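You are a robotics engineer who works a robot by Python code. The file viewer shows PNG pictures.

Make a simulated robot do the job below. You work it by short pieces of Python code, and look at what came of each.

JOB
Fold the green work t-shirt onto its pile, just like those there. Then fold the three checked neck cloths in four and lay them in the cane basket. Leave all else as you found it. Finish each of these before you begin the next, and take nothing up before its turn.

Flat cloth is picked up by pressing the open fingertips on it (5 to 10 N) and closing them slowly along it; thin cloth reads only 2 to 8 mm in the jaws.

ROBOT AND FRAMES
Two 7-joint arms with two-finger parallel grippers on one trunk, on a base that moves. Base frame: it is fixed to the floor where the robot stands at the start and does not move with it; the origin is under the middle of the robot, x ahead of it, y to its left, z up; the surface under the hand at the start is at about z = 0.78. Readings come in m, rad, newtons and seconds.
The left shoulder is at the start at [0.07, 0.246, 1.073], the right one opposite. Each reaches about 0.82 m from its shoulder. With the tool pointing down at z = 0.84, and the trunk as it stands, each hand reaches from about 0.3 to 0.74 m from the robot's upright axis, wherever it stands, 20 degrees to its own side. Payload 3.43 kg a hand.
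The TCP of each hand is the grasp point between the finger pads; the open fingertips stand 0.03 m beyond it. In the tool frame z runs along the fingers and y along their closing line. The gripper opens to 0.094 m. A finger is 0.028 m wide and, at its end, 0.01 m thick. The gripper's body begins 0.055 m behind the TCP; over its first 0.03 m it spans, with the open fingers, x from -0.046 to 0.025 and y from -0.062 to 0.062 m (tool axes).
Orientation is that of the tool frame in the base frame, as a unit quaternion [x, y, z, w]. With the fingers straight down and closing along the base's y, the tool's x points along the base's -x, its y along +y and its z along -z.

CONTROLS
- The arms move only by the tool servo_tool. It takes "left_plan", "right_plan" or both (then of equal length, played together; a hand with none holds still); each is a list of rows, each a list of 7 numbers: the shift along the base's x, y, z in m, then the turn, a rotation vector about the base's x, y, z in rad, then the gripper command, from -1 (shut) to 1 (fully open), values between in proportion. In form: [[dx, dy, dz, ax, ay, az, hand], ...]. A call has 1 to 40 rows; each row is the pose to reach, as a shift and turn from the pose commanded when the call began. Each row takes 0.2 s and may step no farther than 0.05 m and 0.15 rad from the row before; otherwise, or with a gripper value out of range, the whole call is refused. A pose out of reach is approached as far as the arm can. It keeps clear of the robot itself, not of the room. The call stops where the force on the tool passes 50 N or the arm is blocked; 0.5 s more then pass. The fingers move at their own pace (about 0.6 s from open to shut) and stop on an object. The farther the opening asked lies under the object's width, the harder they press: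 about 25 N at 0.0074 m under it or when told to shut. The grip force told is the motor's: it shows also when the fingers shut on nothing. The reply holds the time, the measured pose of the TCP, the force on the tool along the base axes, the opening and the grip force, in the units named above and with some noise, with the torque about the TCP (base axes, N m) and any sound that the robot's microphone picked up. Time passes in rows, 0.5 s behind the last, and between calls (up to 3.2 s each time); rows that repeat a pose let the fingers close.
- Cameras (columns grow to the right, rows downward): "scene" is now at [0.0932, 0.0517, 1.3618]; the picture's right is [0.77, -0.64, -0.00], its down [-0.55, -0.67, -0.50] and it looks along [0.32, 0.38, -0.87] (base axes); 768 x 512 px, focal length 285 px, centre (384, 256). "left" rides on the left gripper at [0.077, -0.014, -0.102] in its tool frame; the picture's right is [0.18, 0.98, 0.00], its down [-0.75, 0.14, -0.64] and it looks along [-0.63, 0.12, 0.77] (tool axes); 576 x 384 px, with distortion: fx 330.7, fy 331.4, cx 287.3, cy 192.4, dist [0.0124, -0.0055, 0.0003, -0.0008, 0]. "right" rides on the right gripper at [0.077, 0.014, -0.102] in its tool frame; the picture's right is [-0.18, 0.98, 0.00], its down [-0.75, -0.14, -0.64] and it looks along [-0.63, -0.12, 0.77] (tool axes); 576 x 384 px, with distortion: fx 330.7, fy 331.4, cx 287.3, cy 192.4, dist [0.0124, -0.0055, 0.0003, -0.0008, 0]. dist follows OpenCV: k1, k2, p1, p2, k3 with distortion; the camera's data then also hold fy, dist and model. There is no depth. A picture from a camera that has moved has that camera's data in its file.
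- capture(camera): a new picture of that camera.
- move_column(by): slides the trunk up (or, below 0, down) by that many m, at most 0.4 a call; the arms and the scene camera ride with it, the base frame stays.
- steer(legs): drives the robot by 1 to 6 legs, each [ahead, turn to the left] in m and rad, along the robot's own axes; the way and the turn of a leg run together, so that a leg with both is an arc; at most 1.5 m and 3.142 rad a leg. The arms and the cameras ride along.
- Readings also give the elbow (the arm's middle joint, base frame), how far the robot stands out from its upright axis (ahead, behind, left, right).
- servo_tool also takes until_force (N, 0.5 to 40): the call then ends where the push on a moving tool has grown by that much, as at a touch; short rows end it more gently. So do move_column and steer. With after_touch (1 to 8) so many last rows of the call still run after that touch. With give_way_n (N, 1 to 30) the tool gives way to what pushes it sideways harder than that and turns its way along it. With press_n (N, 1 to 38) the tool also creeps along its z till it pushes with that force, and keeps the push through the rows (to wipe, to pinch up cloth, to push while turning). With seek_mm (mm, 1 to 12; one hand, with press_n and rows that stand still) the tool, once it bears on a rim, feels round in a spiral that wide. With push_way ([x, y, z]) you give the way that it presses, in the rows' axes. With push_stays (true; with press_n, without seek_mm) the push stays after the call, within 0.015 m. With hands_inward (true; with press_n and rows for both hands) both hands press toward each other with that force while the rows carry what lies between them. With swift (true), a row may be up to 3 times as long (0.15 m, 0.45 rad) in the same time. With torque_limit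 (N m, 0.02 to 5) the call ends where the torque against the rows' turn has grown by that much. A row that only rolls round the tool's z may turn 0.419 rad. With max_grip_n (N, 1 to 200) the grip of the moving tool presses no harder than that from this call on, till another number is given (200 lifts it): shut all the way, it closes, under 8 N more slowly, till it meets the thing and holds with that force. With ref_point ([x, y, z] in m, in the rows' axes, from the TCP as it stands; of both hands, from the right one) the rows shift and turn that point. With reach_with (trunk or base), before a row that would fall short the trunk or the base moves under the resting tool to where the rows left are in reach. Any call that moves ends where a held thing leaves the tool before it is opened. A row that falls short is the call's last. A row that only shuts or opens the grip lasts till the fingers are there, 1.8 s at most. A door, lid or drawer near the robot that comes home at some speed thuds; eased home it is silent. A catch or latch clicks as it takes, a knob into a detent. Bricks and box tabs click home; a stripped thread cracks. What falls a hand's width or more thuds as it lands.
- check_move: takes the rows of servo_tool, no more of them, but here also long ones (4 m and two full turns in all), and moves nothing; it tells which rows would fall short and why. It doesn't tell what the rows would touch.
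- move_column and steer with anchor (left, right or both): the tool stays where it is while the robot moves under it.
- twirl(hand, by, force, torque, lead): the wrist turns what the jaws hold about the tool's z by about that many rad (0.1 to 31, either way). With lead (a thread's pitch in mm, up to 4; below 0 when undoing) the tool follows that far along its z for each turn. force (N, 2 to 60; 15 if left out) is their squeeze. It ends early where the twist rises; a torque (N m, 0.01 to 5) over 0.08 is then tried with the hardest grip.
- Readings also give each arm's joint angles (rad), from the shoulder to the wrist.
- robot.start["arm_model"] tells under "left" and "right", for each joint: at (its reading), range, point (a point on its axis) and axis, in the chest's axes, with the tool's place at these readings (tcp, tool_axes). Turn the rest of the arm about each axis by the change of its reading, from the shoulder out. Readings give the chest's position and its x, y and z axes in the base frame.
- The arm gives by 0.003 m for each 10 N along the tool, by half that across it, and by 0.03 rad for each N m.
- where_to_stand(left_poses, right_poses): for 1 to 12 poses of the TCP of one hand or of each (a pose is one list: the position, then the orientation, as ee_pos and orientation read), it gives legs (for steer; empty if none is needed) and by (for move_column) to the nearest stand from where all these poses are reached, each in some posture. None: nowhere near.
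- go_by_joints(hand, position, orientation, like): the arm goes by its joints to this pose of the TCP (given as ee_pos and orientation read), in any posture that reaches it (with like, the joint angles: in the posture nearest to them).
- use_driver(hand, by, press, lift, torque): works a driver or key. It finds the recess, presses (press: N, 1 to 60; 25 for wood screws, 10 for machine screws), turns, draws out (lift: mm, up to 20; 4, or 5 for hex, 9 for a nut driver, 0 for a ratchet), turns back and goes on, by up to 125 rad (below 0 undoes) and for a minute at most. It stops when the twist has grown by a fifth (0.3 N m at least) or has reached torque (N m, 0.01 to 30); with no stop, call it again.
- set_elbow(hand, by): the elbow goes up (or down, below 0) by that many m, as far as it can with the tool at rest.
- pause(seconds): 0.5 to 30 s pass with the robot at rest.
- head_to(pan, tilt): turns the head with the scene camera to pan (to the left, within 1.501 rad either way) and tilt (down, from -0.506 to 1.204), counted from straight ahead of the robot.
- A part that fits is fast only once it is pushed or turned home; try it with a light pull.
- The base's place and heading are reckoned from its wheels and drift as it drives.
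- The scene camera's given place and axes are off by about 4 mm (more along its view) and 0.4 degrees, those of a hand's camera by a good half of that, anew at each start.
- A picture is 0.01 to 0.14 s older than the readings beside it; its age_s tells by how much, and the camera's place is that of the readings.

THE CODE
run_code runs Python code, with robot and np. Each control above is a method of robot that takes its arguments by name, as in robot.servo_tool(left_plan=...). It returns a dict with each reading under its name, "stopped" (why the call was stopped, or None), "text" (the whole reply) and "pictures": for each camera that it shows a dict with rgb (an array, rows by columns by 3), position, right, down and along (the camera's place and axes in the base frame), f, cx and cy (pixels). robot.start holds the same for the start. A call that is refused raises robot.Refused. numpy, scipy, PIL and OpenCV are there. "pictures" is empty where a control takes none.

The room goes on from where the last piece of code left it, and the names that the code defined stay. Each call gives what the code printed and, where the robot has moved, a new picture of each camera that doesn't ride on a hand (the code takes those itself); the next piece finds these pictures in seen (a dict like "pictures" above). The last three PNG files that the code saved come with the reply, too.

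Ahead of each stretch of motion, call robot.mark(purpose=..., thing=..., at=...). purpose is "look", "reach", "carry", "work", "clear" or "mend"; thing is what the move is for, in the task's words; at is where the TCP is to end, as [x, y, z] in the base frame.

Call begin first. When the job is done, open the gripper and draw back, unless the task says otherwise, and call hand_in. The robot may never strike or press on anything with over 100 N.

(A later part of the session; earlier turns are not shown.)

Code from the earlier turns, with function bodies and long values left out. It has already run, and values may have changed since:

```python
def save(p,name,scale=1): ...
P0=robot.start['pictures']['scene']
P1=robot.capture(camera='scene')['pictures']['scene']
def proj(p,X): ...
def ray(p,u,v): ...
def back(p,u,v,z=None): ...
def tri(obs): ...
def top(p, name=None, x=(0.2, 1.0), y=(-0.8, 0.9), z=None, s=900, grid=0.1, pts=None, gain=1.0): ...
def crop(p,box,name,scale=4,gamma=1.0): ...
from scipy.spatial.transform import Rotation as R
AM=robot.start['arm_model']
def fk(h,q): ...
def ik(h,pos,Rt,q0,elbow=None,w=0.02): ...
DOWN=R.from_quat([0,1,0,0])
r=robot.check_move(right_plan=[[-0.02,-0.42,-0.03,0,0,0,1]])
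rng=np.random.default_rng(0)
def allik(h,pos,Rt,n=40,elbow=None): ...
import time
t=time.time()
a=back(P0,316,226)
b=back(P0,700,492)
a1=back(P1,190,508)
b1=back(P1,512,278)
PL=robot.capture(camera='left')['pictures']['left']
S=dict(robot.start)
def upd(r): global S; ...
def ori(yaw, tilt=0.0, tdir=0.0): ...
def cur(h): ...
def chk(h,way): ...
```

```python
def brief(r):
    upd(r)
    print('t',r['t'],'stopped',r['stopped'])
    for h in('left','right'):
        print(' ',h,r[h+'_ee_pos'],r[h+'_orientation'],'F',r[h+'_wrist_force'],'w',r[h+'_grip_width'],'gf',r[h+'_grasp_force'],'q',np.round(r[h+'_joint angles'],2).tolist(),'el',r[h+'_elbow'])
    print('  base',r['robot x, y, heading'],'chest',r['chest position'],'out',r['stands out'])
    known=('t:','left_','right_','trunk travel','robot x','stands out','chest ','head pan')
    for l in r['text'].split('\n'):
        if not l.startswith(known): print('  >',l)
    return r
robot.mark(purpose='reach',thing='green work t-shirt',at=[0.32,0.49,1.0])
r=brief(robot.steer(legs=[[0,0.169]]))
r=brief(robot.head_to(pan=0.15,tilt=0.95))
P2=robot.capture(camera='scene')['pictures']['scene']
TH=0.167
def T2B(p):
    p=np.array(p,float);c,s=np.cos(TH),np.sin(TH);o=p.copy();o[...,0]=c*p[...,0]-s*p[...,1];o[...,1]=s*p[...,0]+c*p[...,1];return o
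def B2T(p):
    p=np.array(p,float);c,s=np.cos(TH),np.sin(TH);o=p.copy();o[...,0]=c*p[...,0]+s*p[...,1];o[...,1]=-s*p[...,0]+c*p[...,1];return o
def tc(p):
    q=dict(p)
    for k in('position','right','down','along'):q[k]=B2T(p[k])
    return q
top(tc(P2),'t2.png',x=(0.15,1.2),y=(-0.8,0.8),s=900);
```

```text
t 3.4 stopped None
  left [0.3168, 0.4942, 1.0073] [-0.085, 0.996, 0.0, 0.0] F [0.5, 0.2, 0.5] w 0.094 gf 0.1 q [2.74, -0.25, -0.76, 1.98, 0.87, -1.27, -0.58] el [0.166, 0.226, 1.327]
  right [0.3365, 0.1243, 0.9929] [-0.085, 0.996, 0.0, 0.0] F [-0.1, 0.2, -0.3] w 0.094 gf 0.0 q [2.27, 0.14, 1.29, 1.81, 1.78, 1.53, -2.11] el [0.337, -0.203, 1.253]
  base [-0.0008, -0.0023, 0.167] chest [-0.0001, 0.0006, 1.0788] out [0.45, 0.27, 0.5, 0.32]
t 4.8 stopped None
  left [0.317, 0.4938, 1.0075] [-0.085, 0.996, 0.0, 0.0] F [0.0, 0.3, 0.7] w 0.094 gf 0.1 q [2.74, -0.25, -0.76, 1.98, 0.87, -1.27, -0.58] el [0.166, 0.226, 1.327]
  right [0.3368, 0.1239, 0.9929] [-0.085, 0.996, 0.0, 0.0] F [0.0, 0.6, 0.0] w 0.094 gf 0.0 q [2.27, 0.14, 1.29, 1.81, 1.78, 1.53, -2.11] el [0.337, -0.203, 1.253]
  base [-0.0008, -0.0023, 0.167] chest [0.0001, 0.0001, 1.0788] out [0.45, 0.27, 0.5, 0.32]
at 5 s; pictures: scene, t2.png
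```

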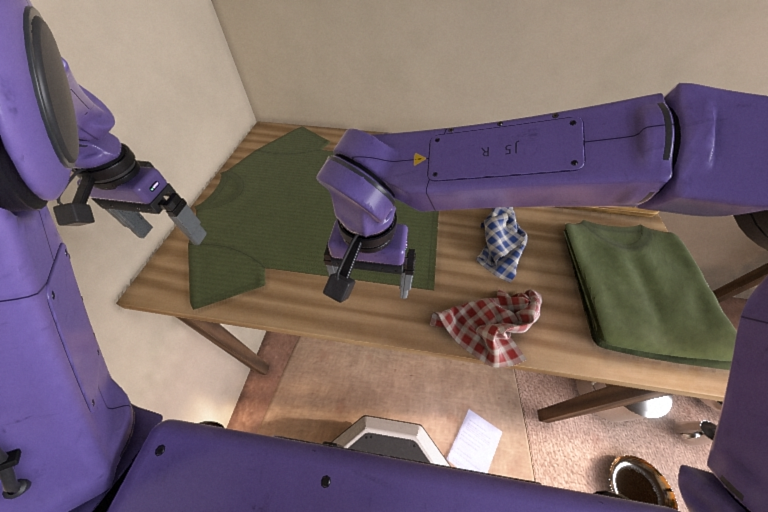

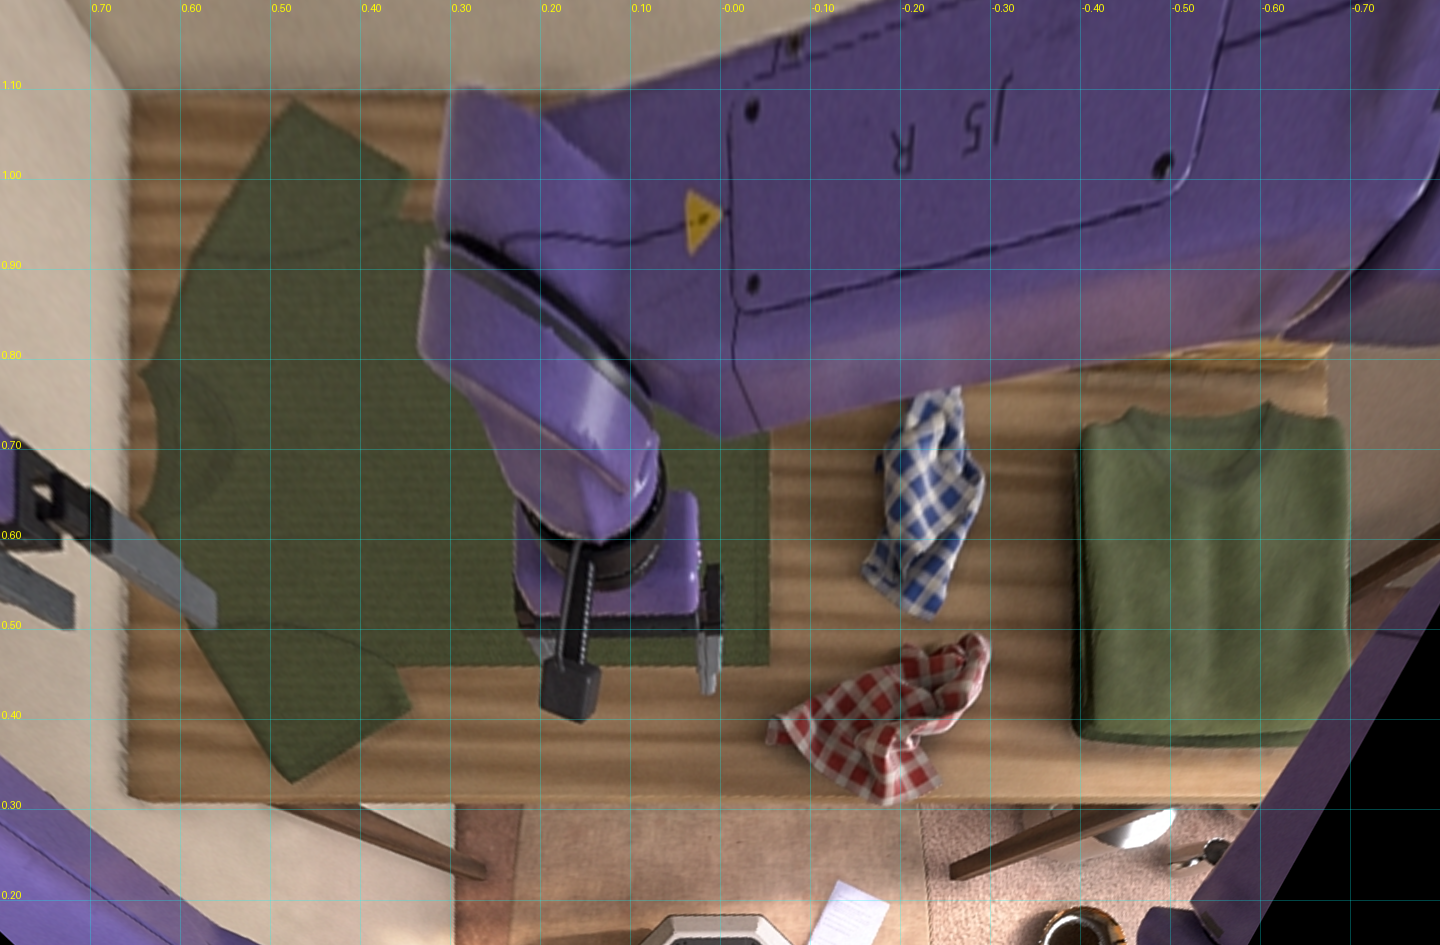

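```python
g=lambda p,gm=0.7:dict(p,rgb=(255*(p['rgb']/255.)**gm).astype(np.uint8))
top(g(tc(P2)),'a.png',x=(0.3,0.8),y=(-0.72,-0.32),z=0.81,s=2200,grid=0.05)
top(g(tc(P2)),'b.png',x=(0.3,1.1),y=(0.25,0.7),s=1500,grid=0.05)
crop(P2,(550,195,750,385),'c.png',6,0.7)
```

```text
at 5 s; pictures: a.png, b.png, c.png
```

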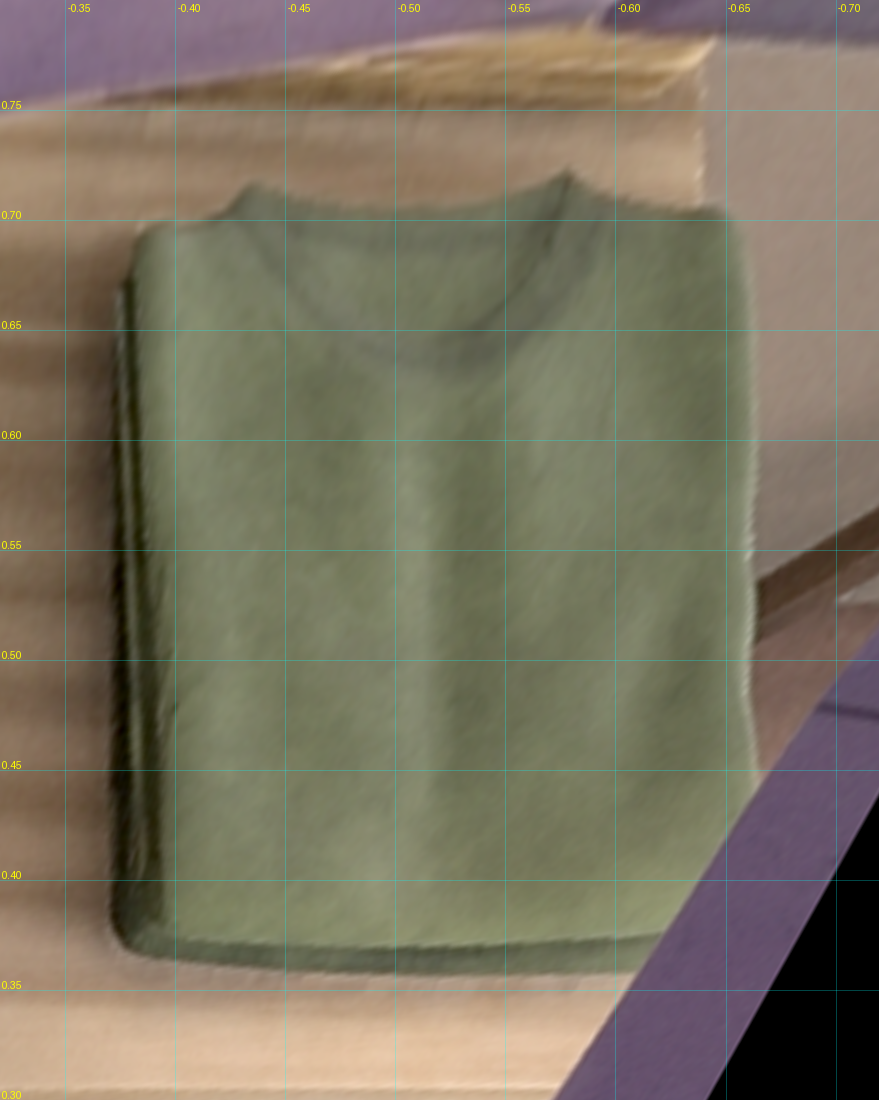

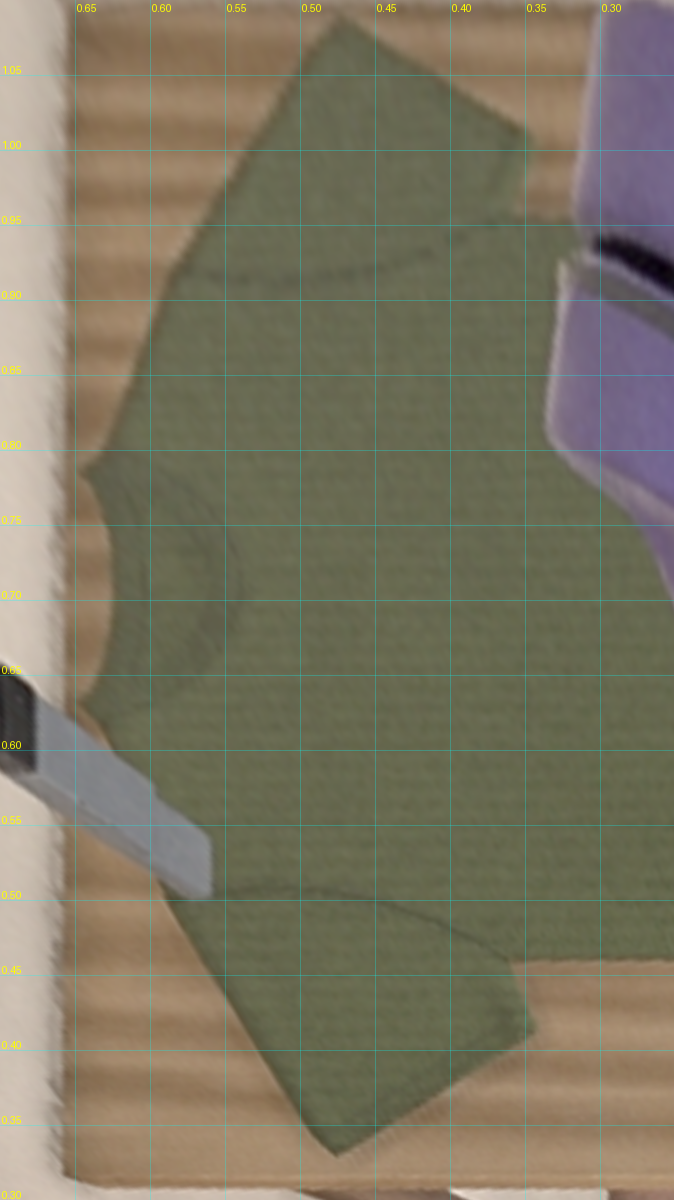

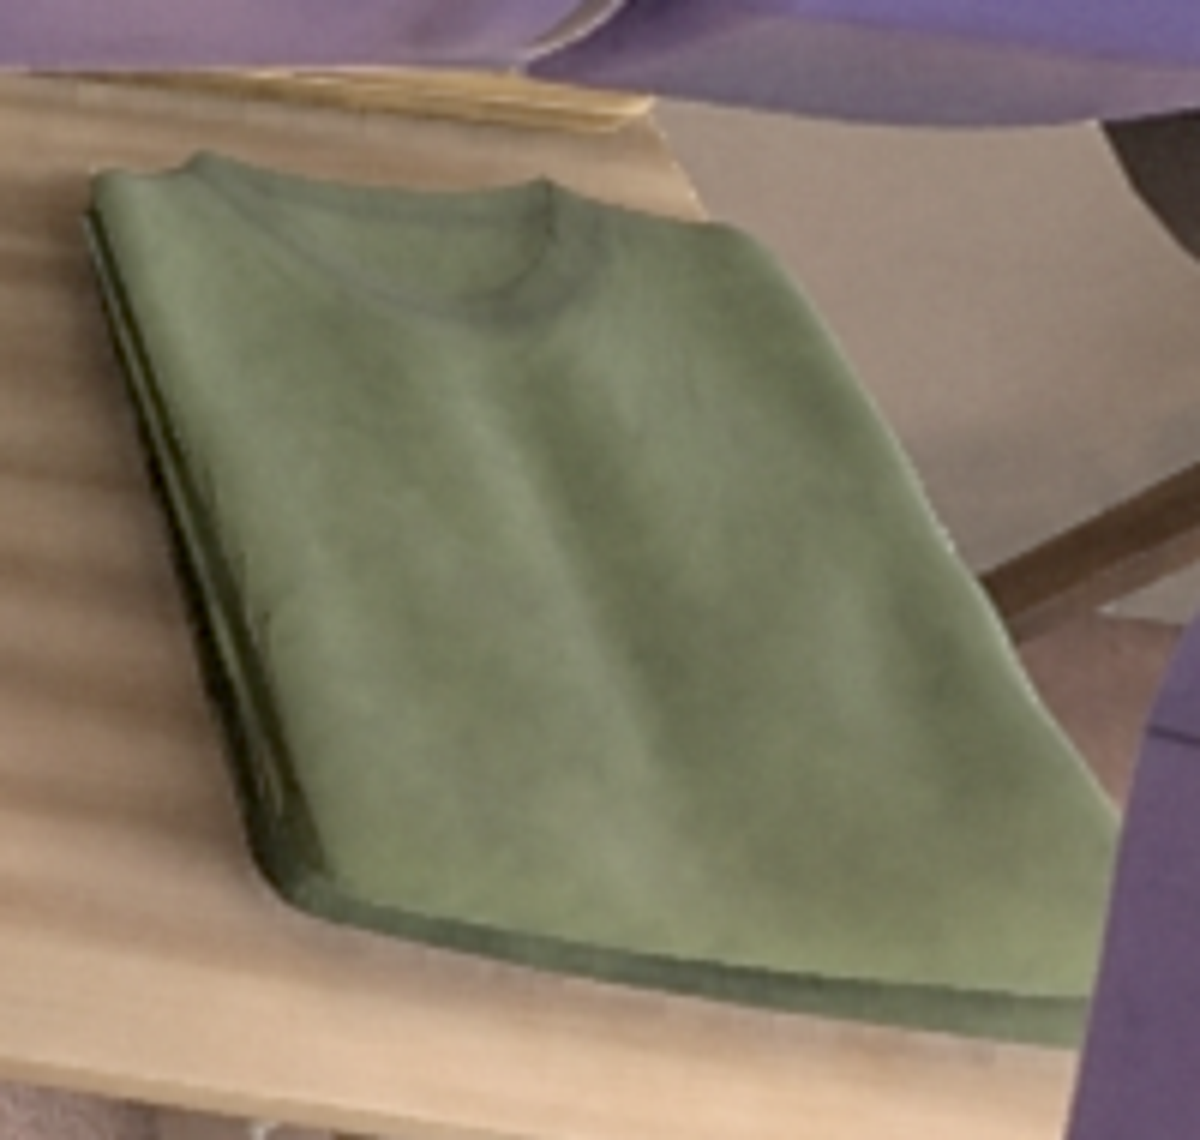

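```python
from scipy.spatial.transform import Slerp
from scipy.interpolate import PchipInterpolator
def gcmd(w): return float(np.clip(w/0.094*2-1,-1,1))
G={'left':0.094,'right':0.094}
RT=lambda:R.from_rotvec([0,0,TH])
def curT(h):
    p,Rr=cur(h);return B2T(p),RT().inv()*Rr
def plan(ways,step=0.035,astep=0.12,nmin=2,ease=True):
    # ways: {hand:[(posT,RotT or None,width or None),...]}, equal lengths; smooth through the waypoints
    D={}
    for h,w in ways.items():
        p,Rr=curT(h);ps=[p];rs=[Rr];gs=[G[h]]
        for it in w:
            it=list(it)+[None]*(3-len(it))
            ps.append(np.array(it[0],float) if it[0] is not None else ps[-1]);rs.append(it[1] if it[1] is not None else rs[-1]);gs.append(it[2] if it[2] is not None else gs[-1])
        D[h]=(np.array(ps),R.concatenate(rs),np.array(gs))
    n=len(next(iter(D.values()))[0])
    dur=np.full(n-1,0.3)
    for ps,rs,gs in D.values():
        dur=np.maximum(dur,np.linalg.norm(np.diff(ps,axis=0),axis=1)/step)
        dur=np.maximum(dur,(rs[1:]*rs[:-1].inv()).magnitude()/astep)
    T=np.r_[0,np.cumsum(dur)]
    N=max(nmin,int(np.ceil(T[-1]))+(2 if ease else 0))
    while True:
        if ease and N>=5:
            w=np.ones(N);w[0]=w[-1]=0.35;w[1]=w[-2]=0.75
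        else:w=np.ones(N)
        ts=np.clip(np.cumsum(w)/w.sum()*T[-1],0,T[-1])
        out={};ok=True
        for h,(ps,rs,gs) in D.items():
            P=PchipInterpolator(T,ps)(ts);Q=Slerp(T,rs)(ts);W=np.interp(ts,T,gs)
            dP=T2B(P-ps[0]);dR=RT()*Q*rs[0].inv()*RT().inv()
            rv=dR.as_rotvec()
            if np.linalg.norm(np.diff(np.vstack([[0,0,0],dP]),axis=0),axis=1).max()>0.049: ok=False
            al=R.concatenate([R.identity(),dR])
            if (al[1:]*al[:-1].inv()).magnitude().max()>0.147: ok=False
            out[h]=[[float(x) for x in list(dP[i])+list(rv[i])+[gcmd(W[i])]] for i in range(N)]
        if ok:break
        N+=1
    return out,{h:D[h][2][-1] for h in D}
def briefT(r):
    upd(r)
    print('t',r['t'],'stopped',r['stopped'])
    for h in('left','right'):
        p,Rr=curT(h);M=Rr.as_matrix();yaw=np.degrees(np.arctan2(-M[1,0],-M[0,0]))
        print(' ',h,p.round(4).tolist(),'yaw %.0f'%yaw,'z',M[:,2].round(2).tolist(),'F',B2T(r[h+'_wrist_force']).round(1).tolist(),'w',r[h+'_grip_width'],'gf',r[h+'_grasp_force'],'q',np.round(r[h+'_joint angles'],2).tolist(),'el',B2T(r[h+'_elbow']).round(2).tolist())
    b=r['robot x, y, heading']
    print('  base',B2T([b[0],b[1],0])[:2].round(3).tolist(),round(b[2]-TH,3),'chestz',r['chest position'][2],'out',r['stands out'])
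    known=('t:','left_','right_','trunk travel','robot x','stands out','chest ','head pan')
    for l in r['text'].split('\n'):
        if not l.startswith(known): print('  >',l)
    return r
def check(ways,**k):
    out,_=plan(ways,**k)
    n=len(next(iter(out.values())))
    if n>40:
        idx=np.linspace(0,n-1,40).round().astype(int);out={h:[v[i] for i in idx] for h,v in out.items()}
    try: return '%d rows: '%n+robot.check_move(**{h+'_plan':v for h,v in out.items()})['text']
    except robot.Refused as e: return 'REFUSED '+str(e)
def go(ways,step=0.035,astep=0.12,nmin=2,ease=True,force=False,quiet=False,**kw):
    out,g_=plan(ways,step,astep,nmin,ease)
    if not force:
        t=check(ways,step=step,astep=astep,nmin=nmin,ease=ease)
        if 'every row is in reach' not in t: raise RuntimeError(t)
    n=len(next(iter(out.values())))
    base={h:(np.zeros(3),R.identity()) for h in out}
    k=int(np.ceil(n/40));cuts=np.linspace(0,n,k+1).round().astype(int)
    for a,b in zip(cuts[:-1],cuts[1:]):
        pl={}
        for h,v in out.items():
            p0,R0=base[h]
            pl[h+'_plan']=[list(map(float,np.array(x[:3])-p0))+list(map(float,(R.from_rotvec(x[3:6])*R0.inv()).as_rotvec()))+[x[6]] for x in v[a:b]]
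            base[h]=(np.array(v[b-1][:3]),R.from_rotvec(v[b-1][3:6]))
        r=robot.servo_tool(**pl,**kw);upd(r)
        if r['stopped']:break
    G.update(g_)
    if not quiet or r['stopped']:briefT(r)
    return r
def mark(purpose,thing,atT): robot.mark(purpose=purpose,thing=thing,at=[float(x) for x in T2B(atT)])
def cap(c): return tc(robot.capture(camera=c)['pictures'][c])
OL=ori(np.pi/2);OR=ori(-np.pi/2)
mark('reach','green work t-shirt',(0.375,0.472,0.81))
go({'left':[((0.375,0.472,0.86),OL,0.05)],'right':[((0.492,-0.032,0.86),OR,0.05)]})
PS=cap('scene');PL=cap('left');PR=cap('right')
top(PS,'t.png',x=(0.15,1.2),y=(-0.8,0.8),s=900)
save(PL,'l.png',1.5);save(PR,'r.png',1.5)
```

```text
t 9.3 stopped None
  left [0.3748, 0.4721, 0.8589] yaw 90 z [-0.0, -0.0, -1.0] F [0.0, -0.3, -0.1] w 0.05 gf 0.0 q [2.32, -0.16, -0.84, 2.03, 1.24, -0.98, 0.48] el [0.3, 0.22, 1.25]
  right [0.4922, -0.032, 0.859] yaw -90 z [0.0, 0.0, -1.0] F [-0.5, 0.5, 0.0] w 0.05 gf 0.0 q [2.04, 0.24, 0.93, 1.62, 1.7, 1.28, -0.82] el [0.33, -0.29, 1.19]
  base [-0.001, -0.002] 0.0 chestz 1.0787 out [0.55, 0.27, 0.53, 0.36]
  > left joints allow a turn about the tool's z of: [4.712, -2.443]
  > right joints allow a turn about the tool's z of: [4.189, -2.094]
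at 9 s; pictures: scene, t.png, l.png, r.png
```

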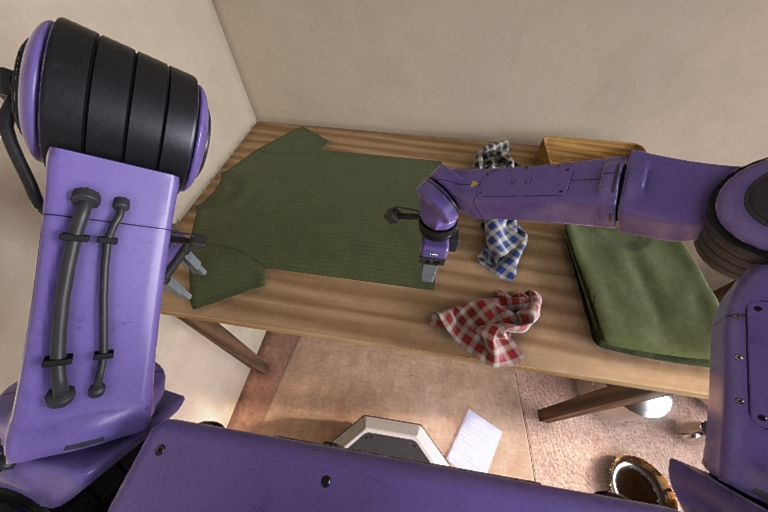

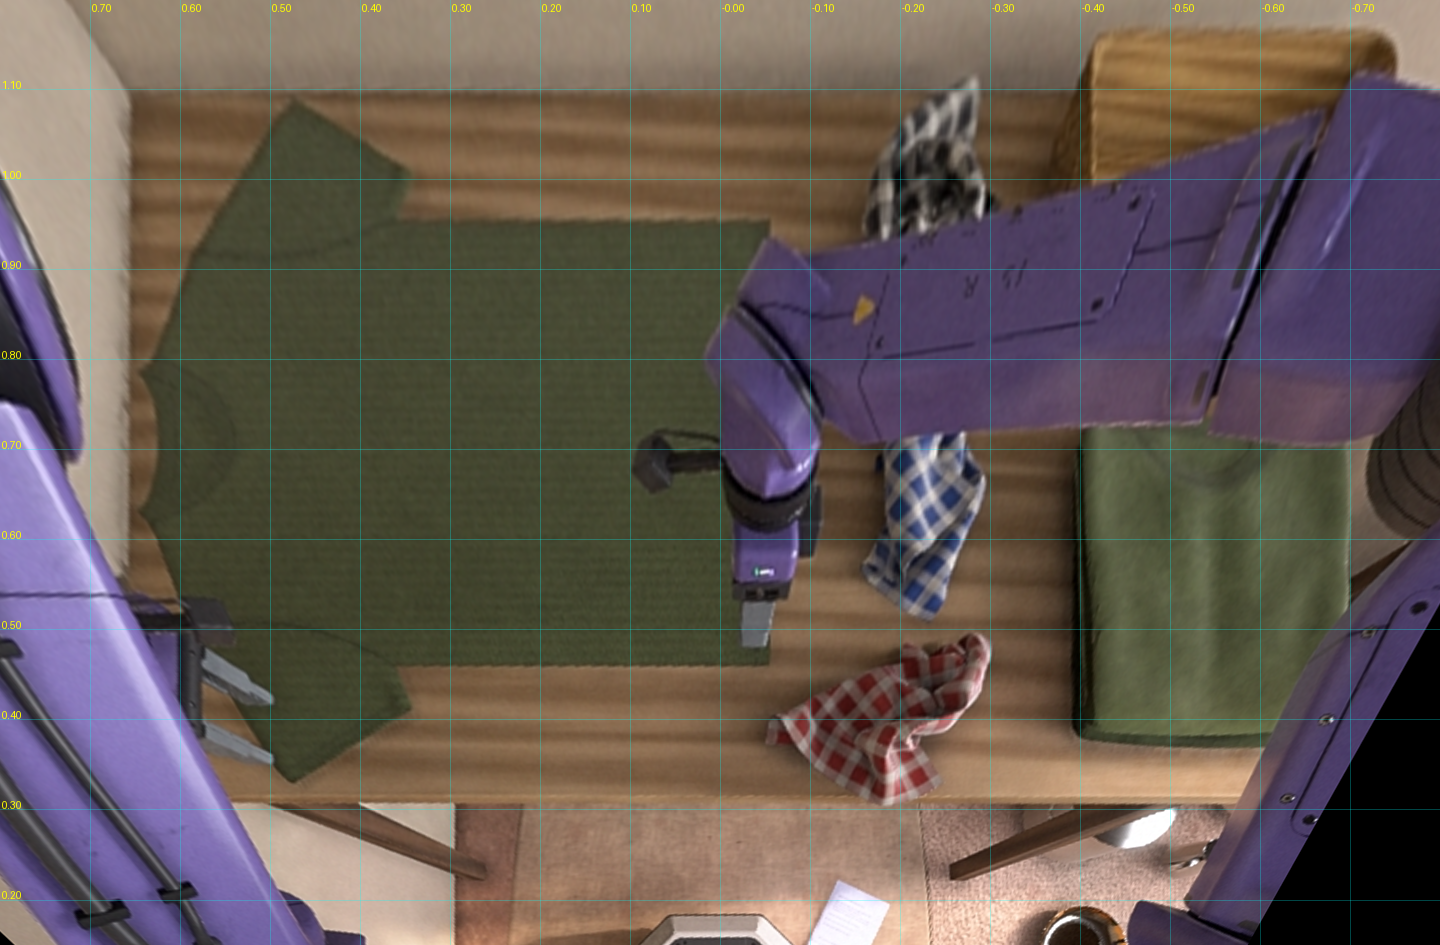

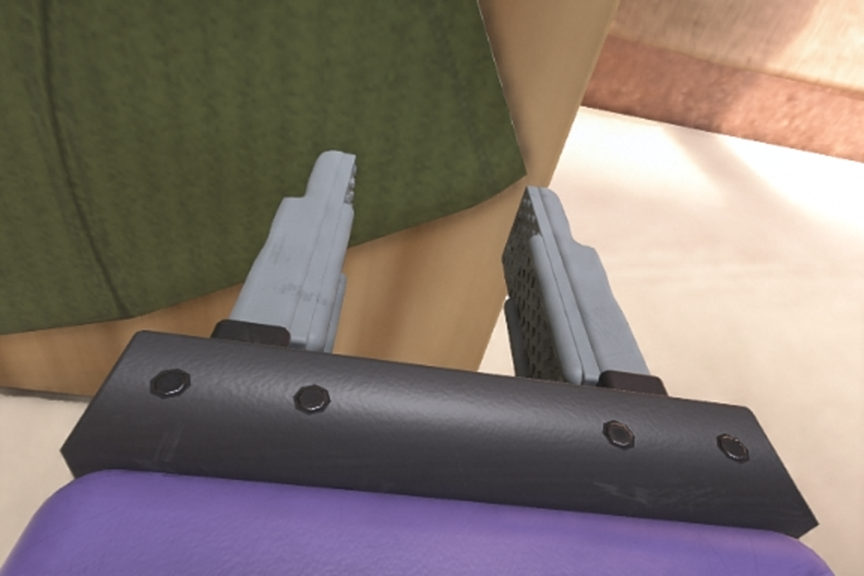

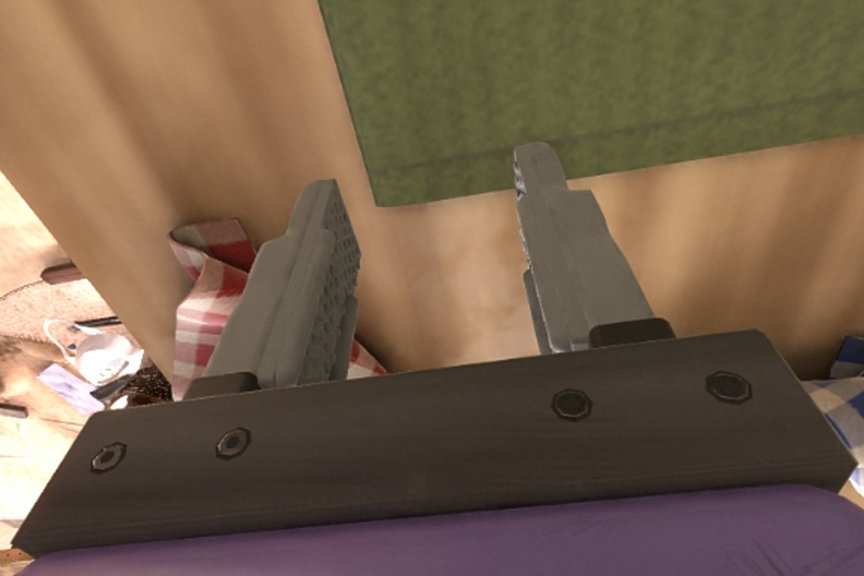

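```python
print(back(PL,527/1.5,175/1.5),back(PR,377/1.5,206/1.5))
print(tri([(PL,527/1.5,175/1.5),(PS,194,309)]))
print(tri([(PR,377/1.5,206/1.5),(PS,434,290.5)]))
r=go({'left':[((0.375,0.472,0.818),)],'right':[((0.494,-0.032,0.818),)]},ease=False,step=0.022)
def still(hs,n,w=None,**kw):
    pl={}
    for h in hs:
        w1=G[h] if w is None else (w[h] if isinstance(w,dict) else w)
        pl[h+'_plan']=[[0,0,0,0,0,0,gcmd(G[h]+(w1-G[h])*(i+1)/n)] for i in range(n)]
    r=robot.servo_tool(**pl,**kw)
    for h in hs:
        if w is not None:G[h]=w[h] if isinstance(w,dict) else w
    return briefT(r)
mark('reach','green work t-shirt',(0.375,0.472,0.81))
r=still(['left','right'],5,press_n=7)
```

```text
[0.33383551 0.47994912 0.78      ] [ 0.46524743 -0.05564058  0.78      ]
(array([0.33245781, 0.48181238, 0.77339511]), [0.0011658994282448256, 0.0011658994282448235])
(array([ 0.46363328, -0.056803  ,  0.77528492]), [0.001433888443255193, 0.0014338884432551118])
t 10.2 stopped None
  left [0.3751, 0.472, 0.8186] yaw 90 z [-0.0, -0.0, -1.0] F [0.5, -0.7, 0.0] w 0.05 gf 0.0 q [2.24, -0.09, -0.78, 2.01, 1.27, -0.88, 0.4] el [0.31, 0.24, 1.24]
  right [0.4937, -0.032, 0.8187] yaw -90 z [-0.0, 0.0, -1.0] F [-0.2, 0.4, 0.4] w 0.05 gf 0.1 q [1.96, 0.22, 0.91, 1.6, 1.67, 1.21, -0.78] el [0.34, -0.29, 1.16]
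  base [-0.001, -0.002] 0.0 chestz 1.0787 out [0.55, 0.27, 0.53, 0.36]
  > left joints allow a turn about the tool's z of: [4.887, -2.618]
  > right joints allow a turn about the tool's z of: [3.84, -2.094]
t 11.5 stopped None
  left [0.375, 0.4719, 0.8127] yaw 90 z [-0.0, -0.0, -1.0] F [0.5, 0.2, 7.9] w 0.05 gf 0.2 q [2.23, -0.08, -0.77, 2.0, 1.28, -0.86, 0.39] el [0.31, 0.24, 1.24]
  right [0.4935, -0.0322, 0.8123] yaw -90 z [0.01, 0.0, -1.0] F [-0.5, 0.1, 7.3] w 0.05 gf 0.1 q [1.94, 0.21, 0.9, 1.59, 1.66, 1.19, -0.77] el [0.35, -0.28, 1.16]
  base [-0.001, -0.002] 0.0 chestz 1.079 out [0.55, 0.27, 0.52, 0.36]
  > left joints allow a turn about the tool's z of: [4.887, -2.618]
  > right joints allow a turn about the tool's z of: [3.84, -2.094]
at 12 s; pictures: scene
```

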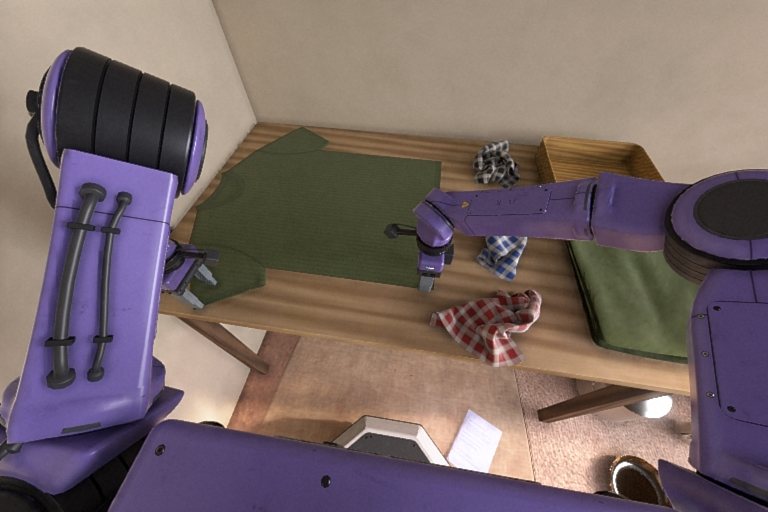

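```python
PSb=cap('scene')
r=still(['left','right'],8,w=0.0,press_n=7)
PL=cap('left');PR=cap('right')
save(PL,'l.png',1.5);save(PR,'r.png',1.5)
```

```text
t 19.6 stopped None
  left [0.3746, 0.4713, 0.8129] yaw 90 z [0.0, -0.0, -1.0] F [0.1, 0.8, 6.2] w 0.0067 gf 3.0 q [2.23, -0.08, -0.77, 2.0, 1.28, -0.86, 0.39] el [0.31, 0.24, 1.24]
  right [0.4932, -0.0319, 0.8125] yaw -90 z [0.01, 0.0, -1.0] F [0.0, 0.2, 7.8] w 0.0067 gf 5.4 q [1.94, 0.22, 0.9, 1.6, 1.66, 1.19, -0.76] el [0.35, -0.29, 1.16]
  base [-0.001, -0.002] 0.0 chestz 1.0787 out [0.55, 0.27, 0.52, 0.36]
  > left joints allow a turn about the tool's z of: [4.887, -2.618]
  > right joints allow a turn about the tool's z of: [3.84, -2.094]
at 20 s; pictures: scene, l.png, r.png
```

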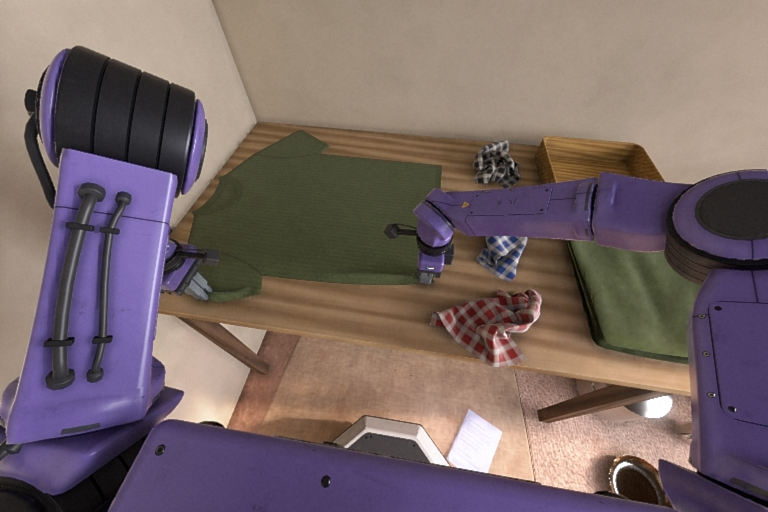

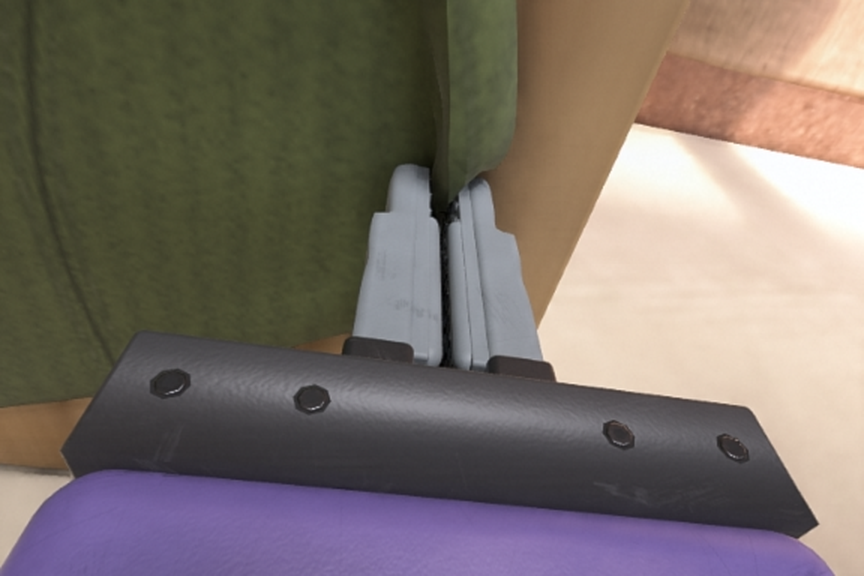

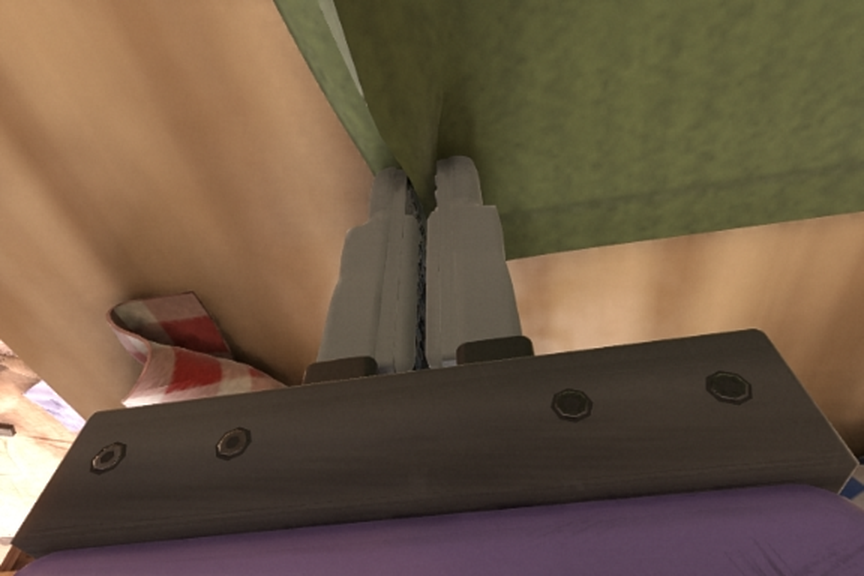

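```python
PS=cap('scene')
top(g(PS),'t.png',x=(0.25,1.15),y=(-0.35,0.75),s=1300,grid=0.05)
top(PR,'r.png',x=(0.3,0.65),y=(-0.2,0.1),s=2500,grid=0.05)
top(PL,'l.png',x=(0.28,0.6),y=(0.35,0.75),s=2500,grid=0.05)
```

```text
at 20 s; pictures: t.png, r.png, l.png
```

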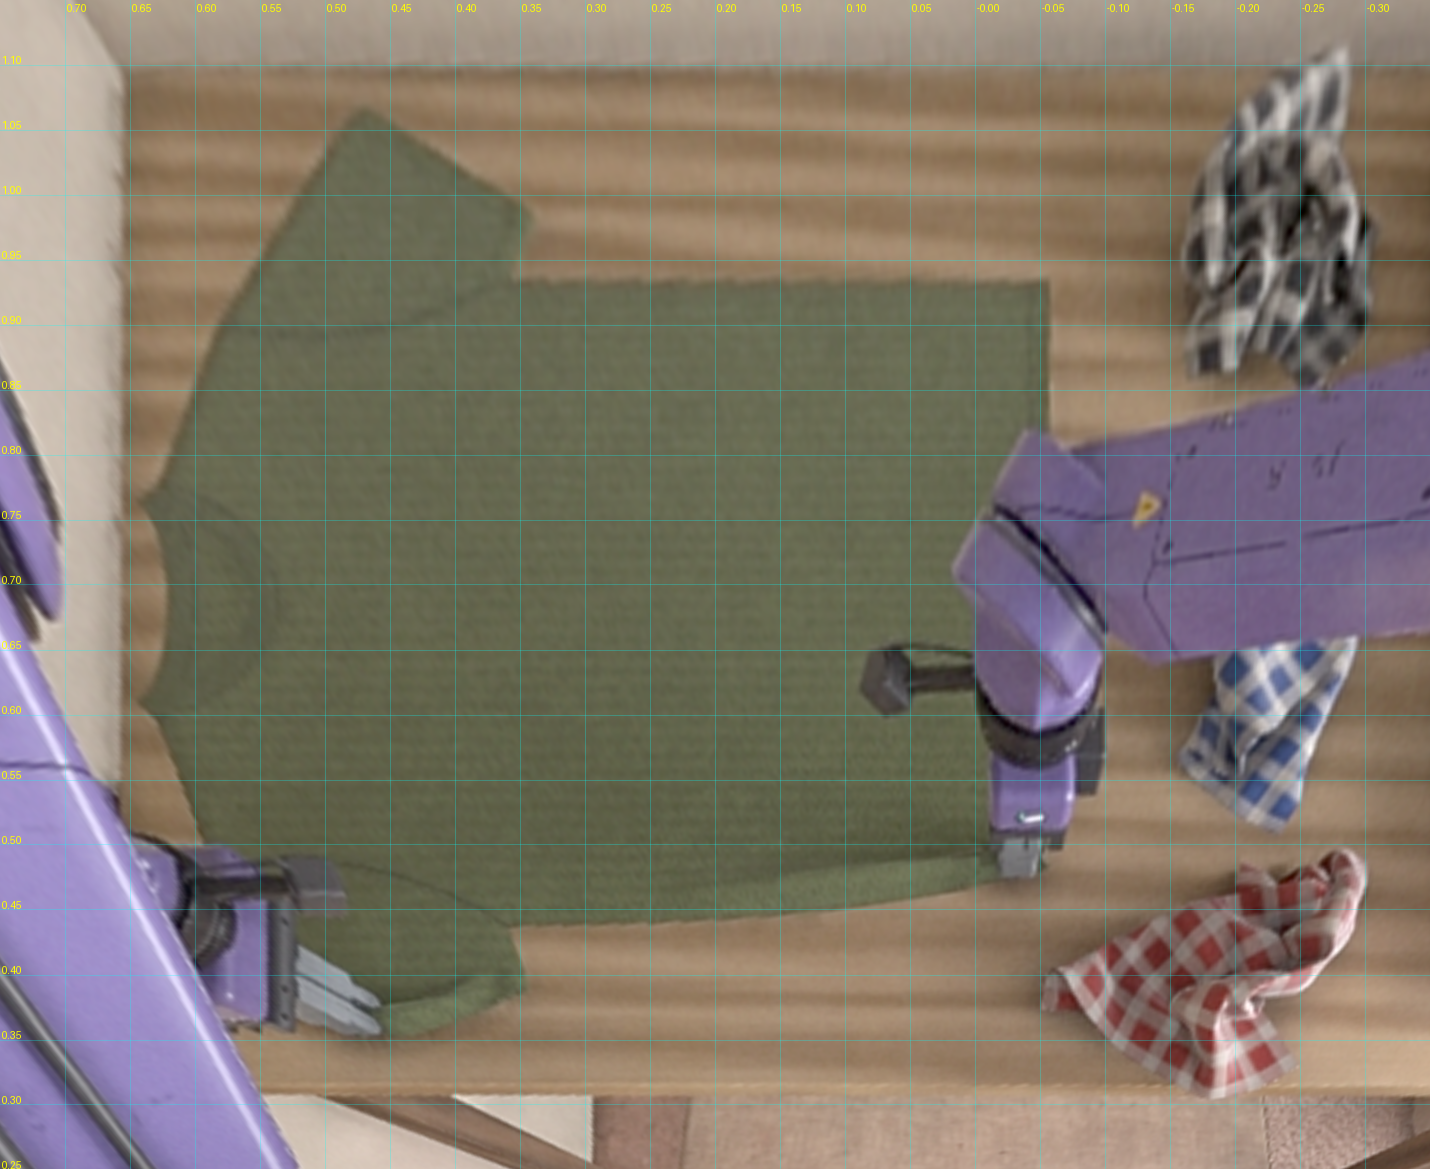

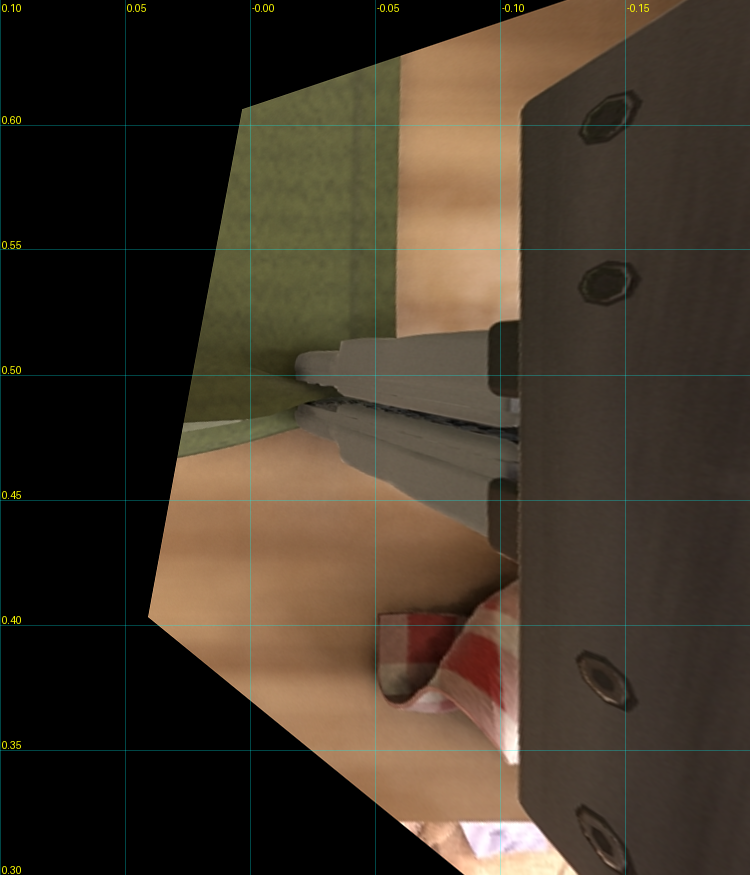

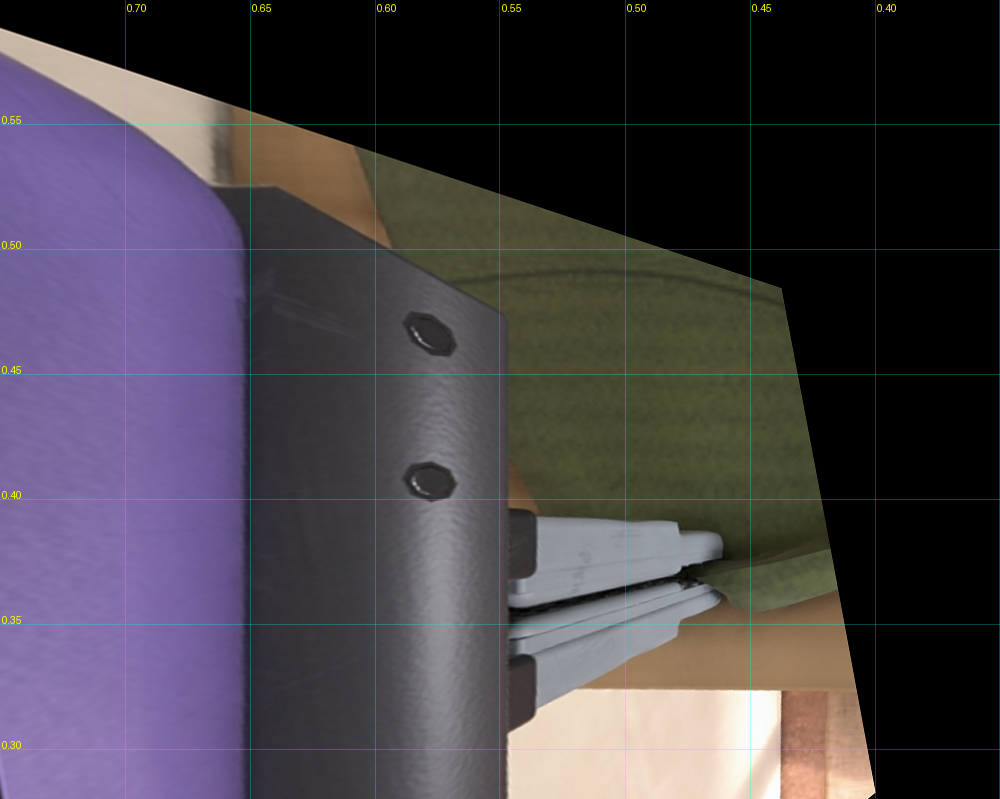

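```python
w={'left':[((0.355,0.478,0.84),),((0.28,0.484,0.885),),((0.205,0.484,0.915),)],'right':[((0.475,-0.025,0.835),),((0.385,-0.019,0.848),),((0.295,-0.019,0.852),)]}
print(check(w))
mark('work','green work t-shirt',(0.205,0.484,0.915))
go(w,step=0.022)
PS=cap('scene');PL=cap('left');PR=cap('right')
top(g(PS),'t.png',x=(0.15,1.15),y=(-0.35,0.75),s=1200,grid=0.05)
save(PL,'l.png',1.2);save(PR,'r.png',1.2)
```

```text
9 rows: every row is in reach
t 22.6 stopped None
  left [0.2053, 0.4841, 0.9118] yaw 90 z [0.0, -0.0, -1.0] F [0.6, -0.2, 0.1] w 0.0041 gf 25.3 q [2.58, -0.16, -1.18, 2.44, 1.1, -0.95, 0.05] el [0.23, 0.23, 1.31]
  right [0.2957, -0.0194, 0.849] yaw -90 z [-0.0, 0.0, -1.0] F [0.4, 0.8, -0.2] w 0.0059 gf 3.2 q [2.17, 0.26, 1.02, 2.26, 1.55, 1.11, -0.13] el [0.31, -0.3, 1.22]
  base [-0.001, -0.002] 0.0 chestz 1.0785 out [0.38, 0.27, 0.54, 0.37]
  > left joints allow a turn about the tool's z of: [3.491, -2.967]
  > right joints allow a turn about the tool's z of: [3.142, -2.793]
at 23 s; pictures: scene, t.png, l.png, r.png
```

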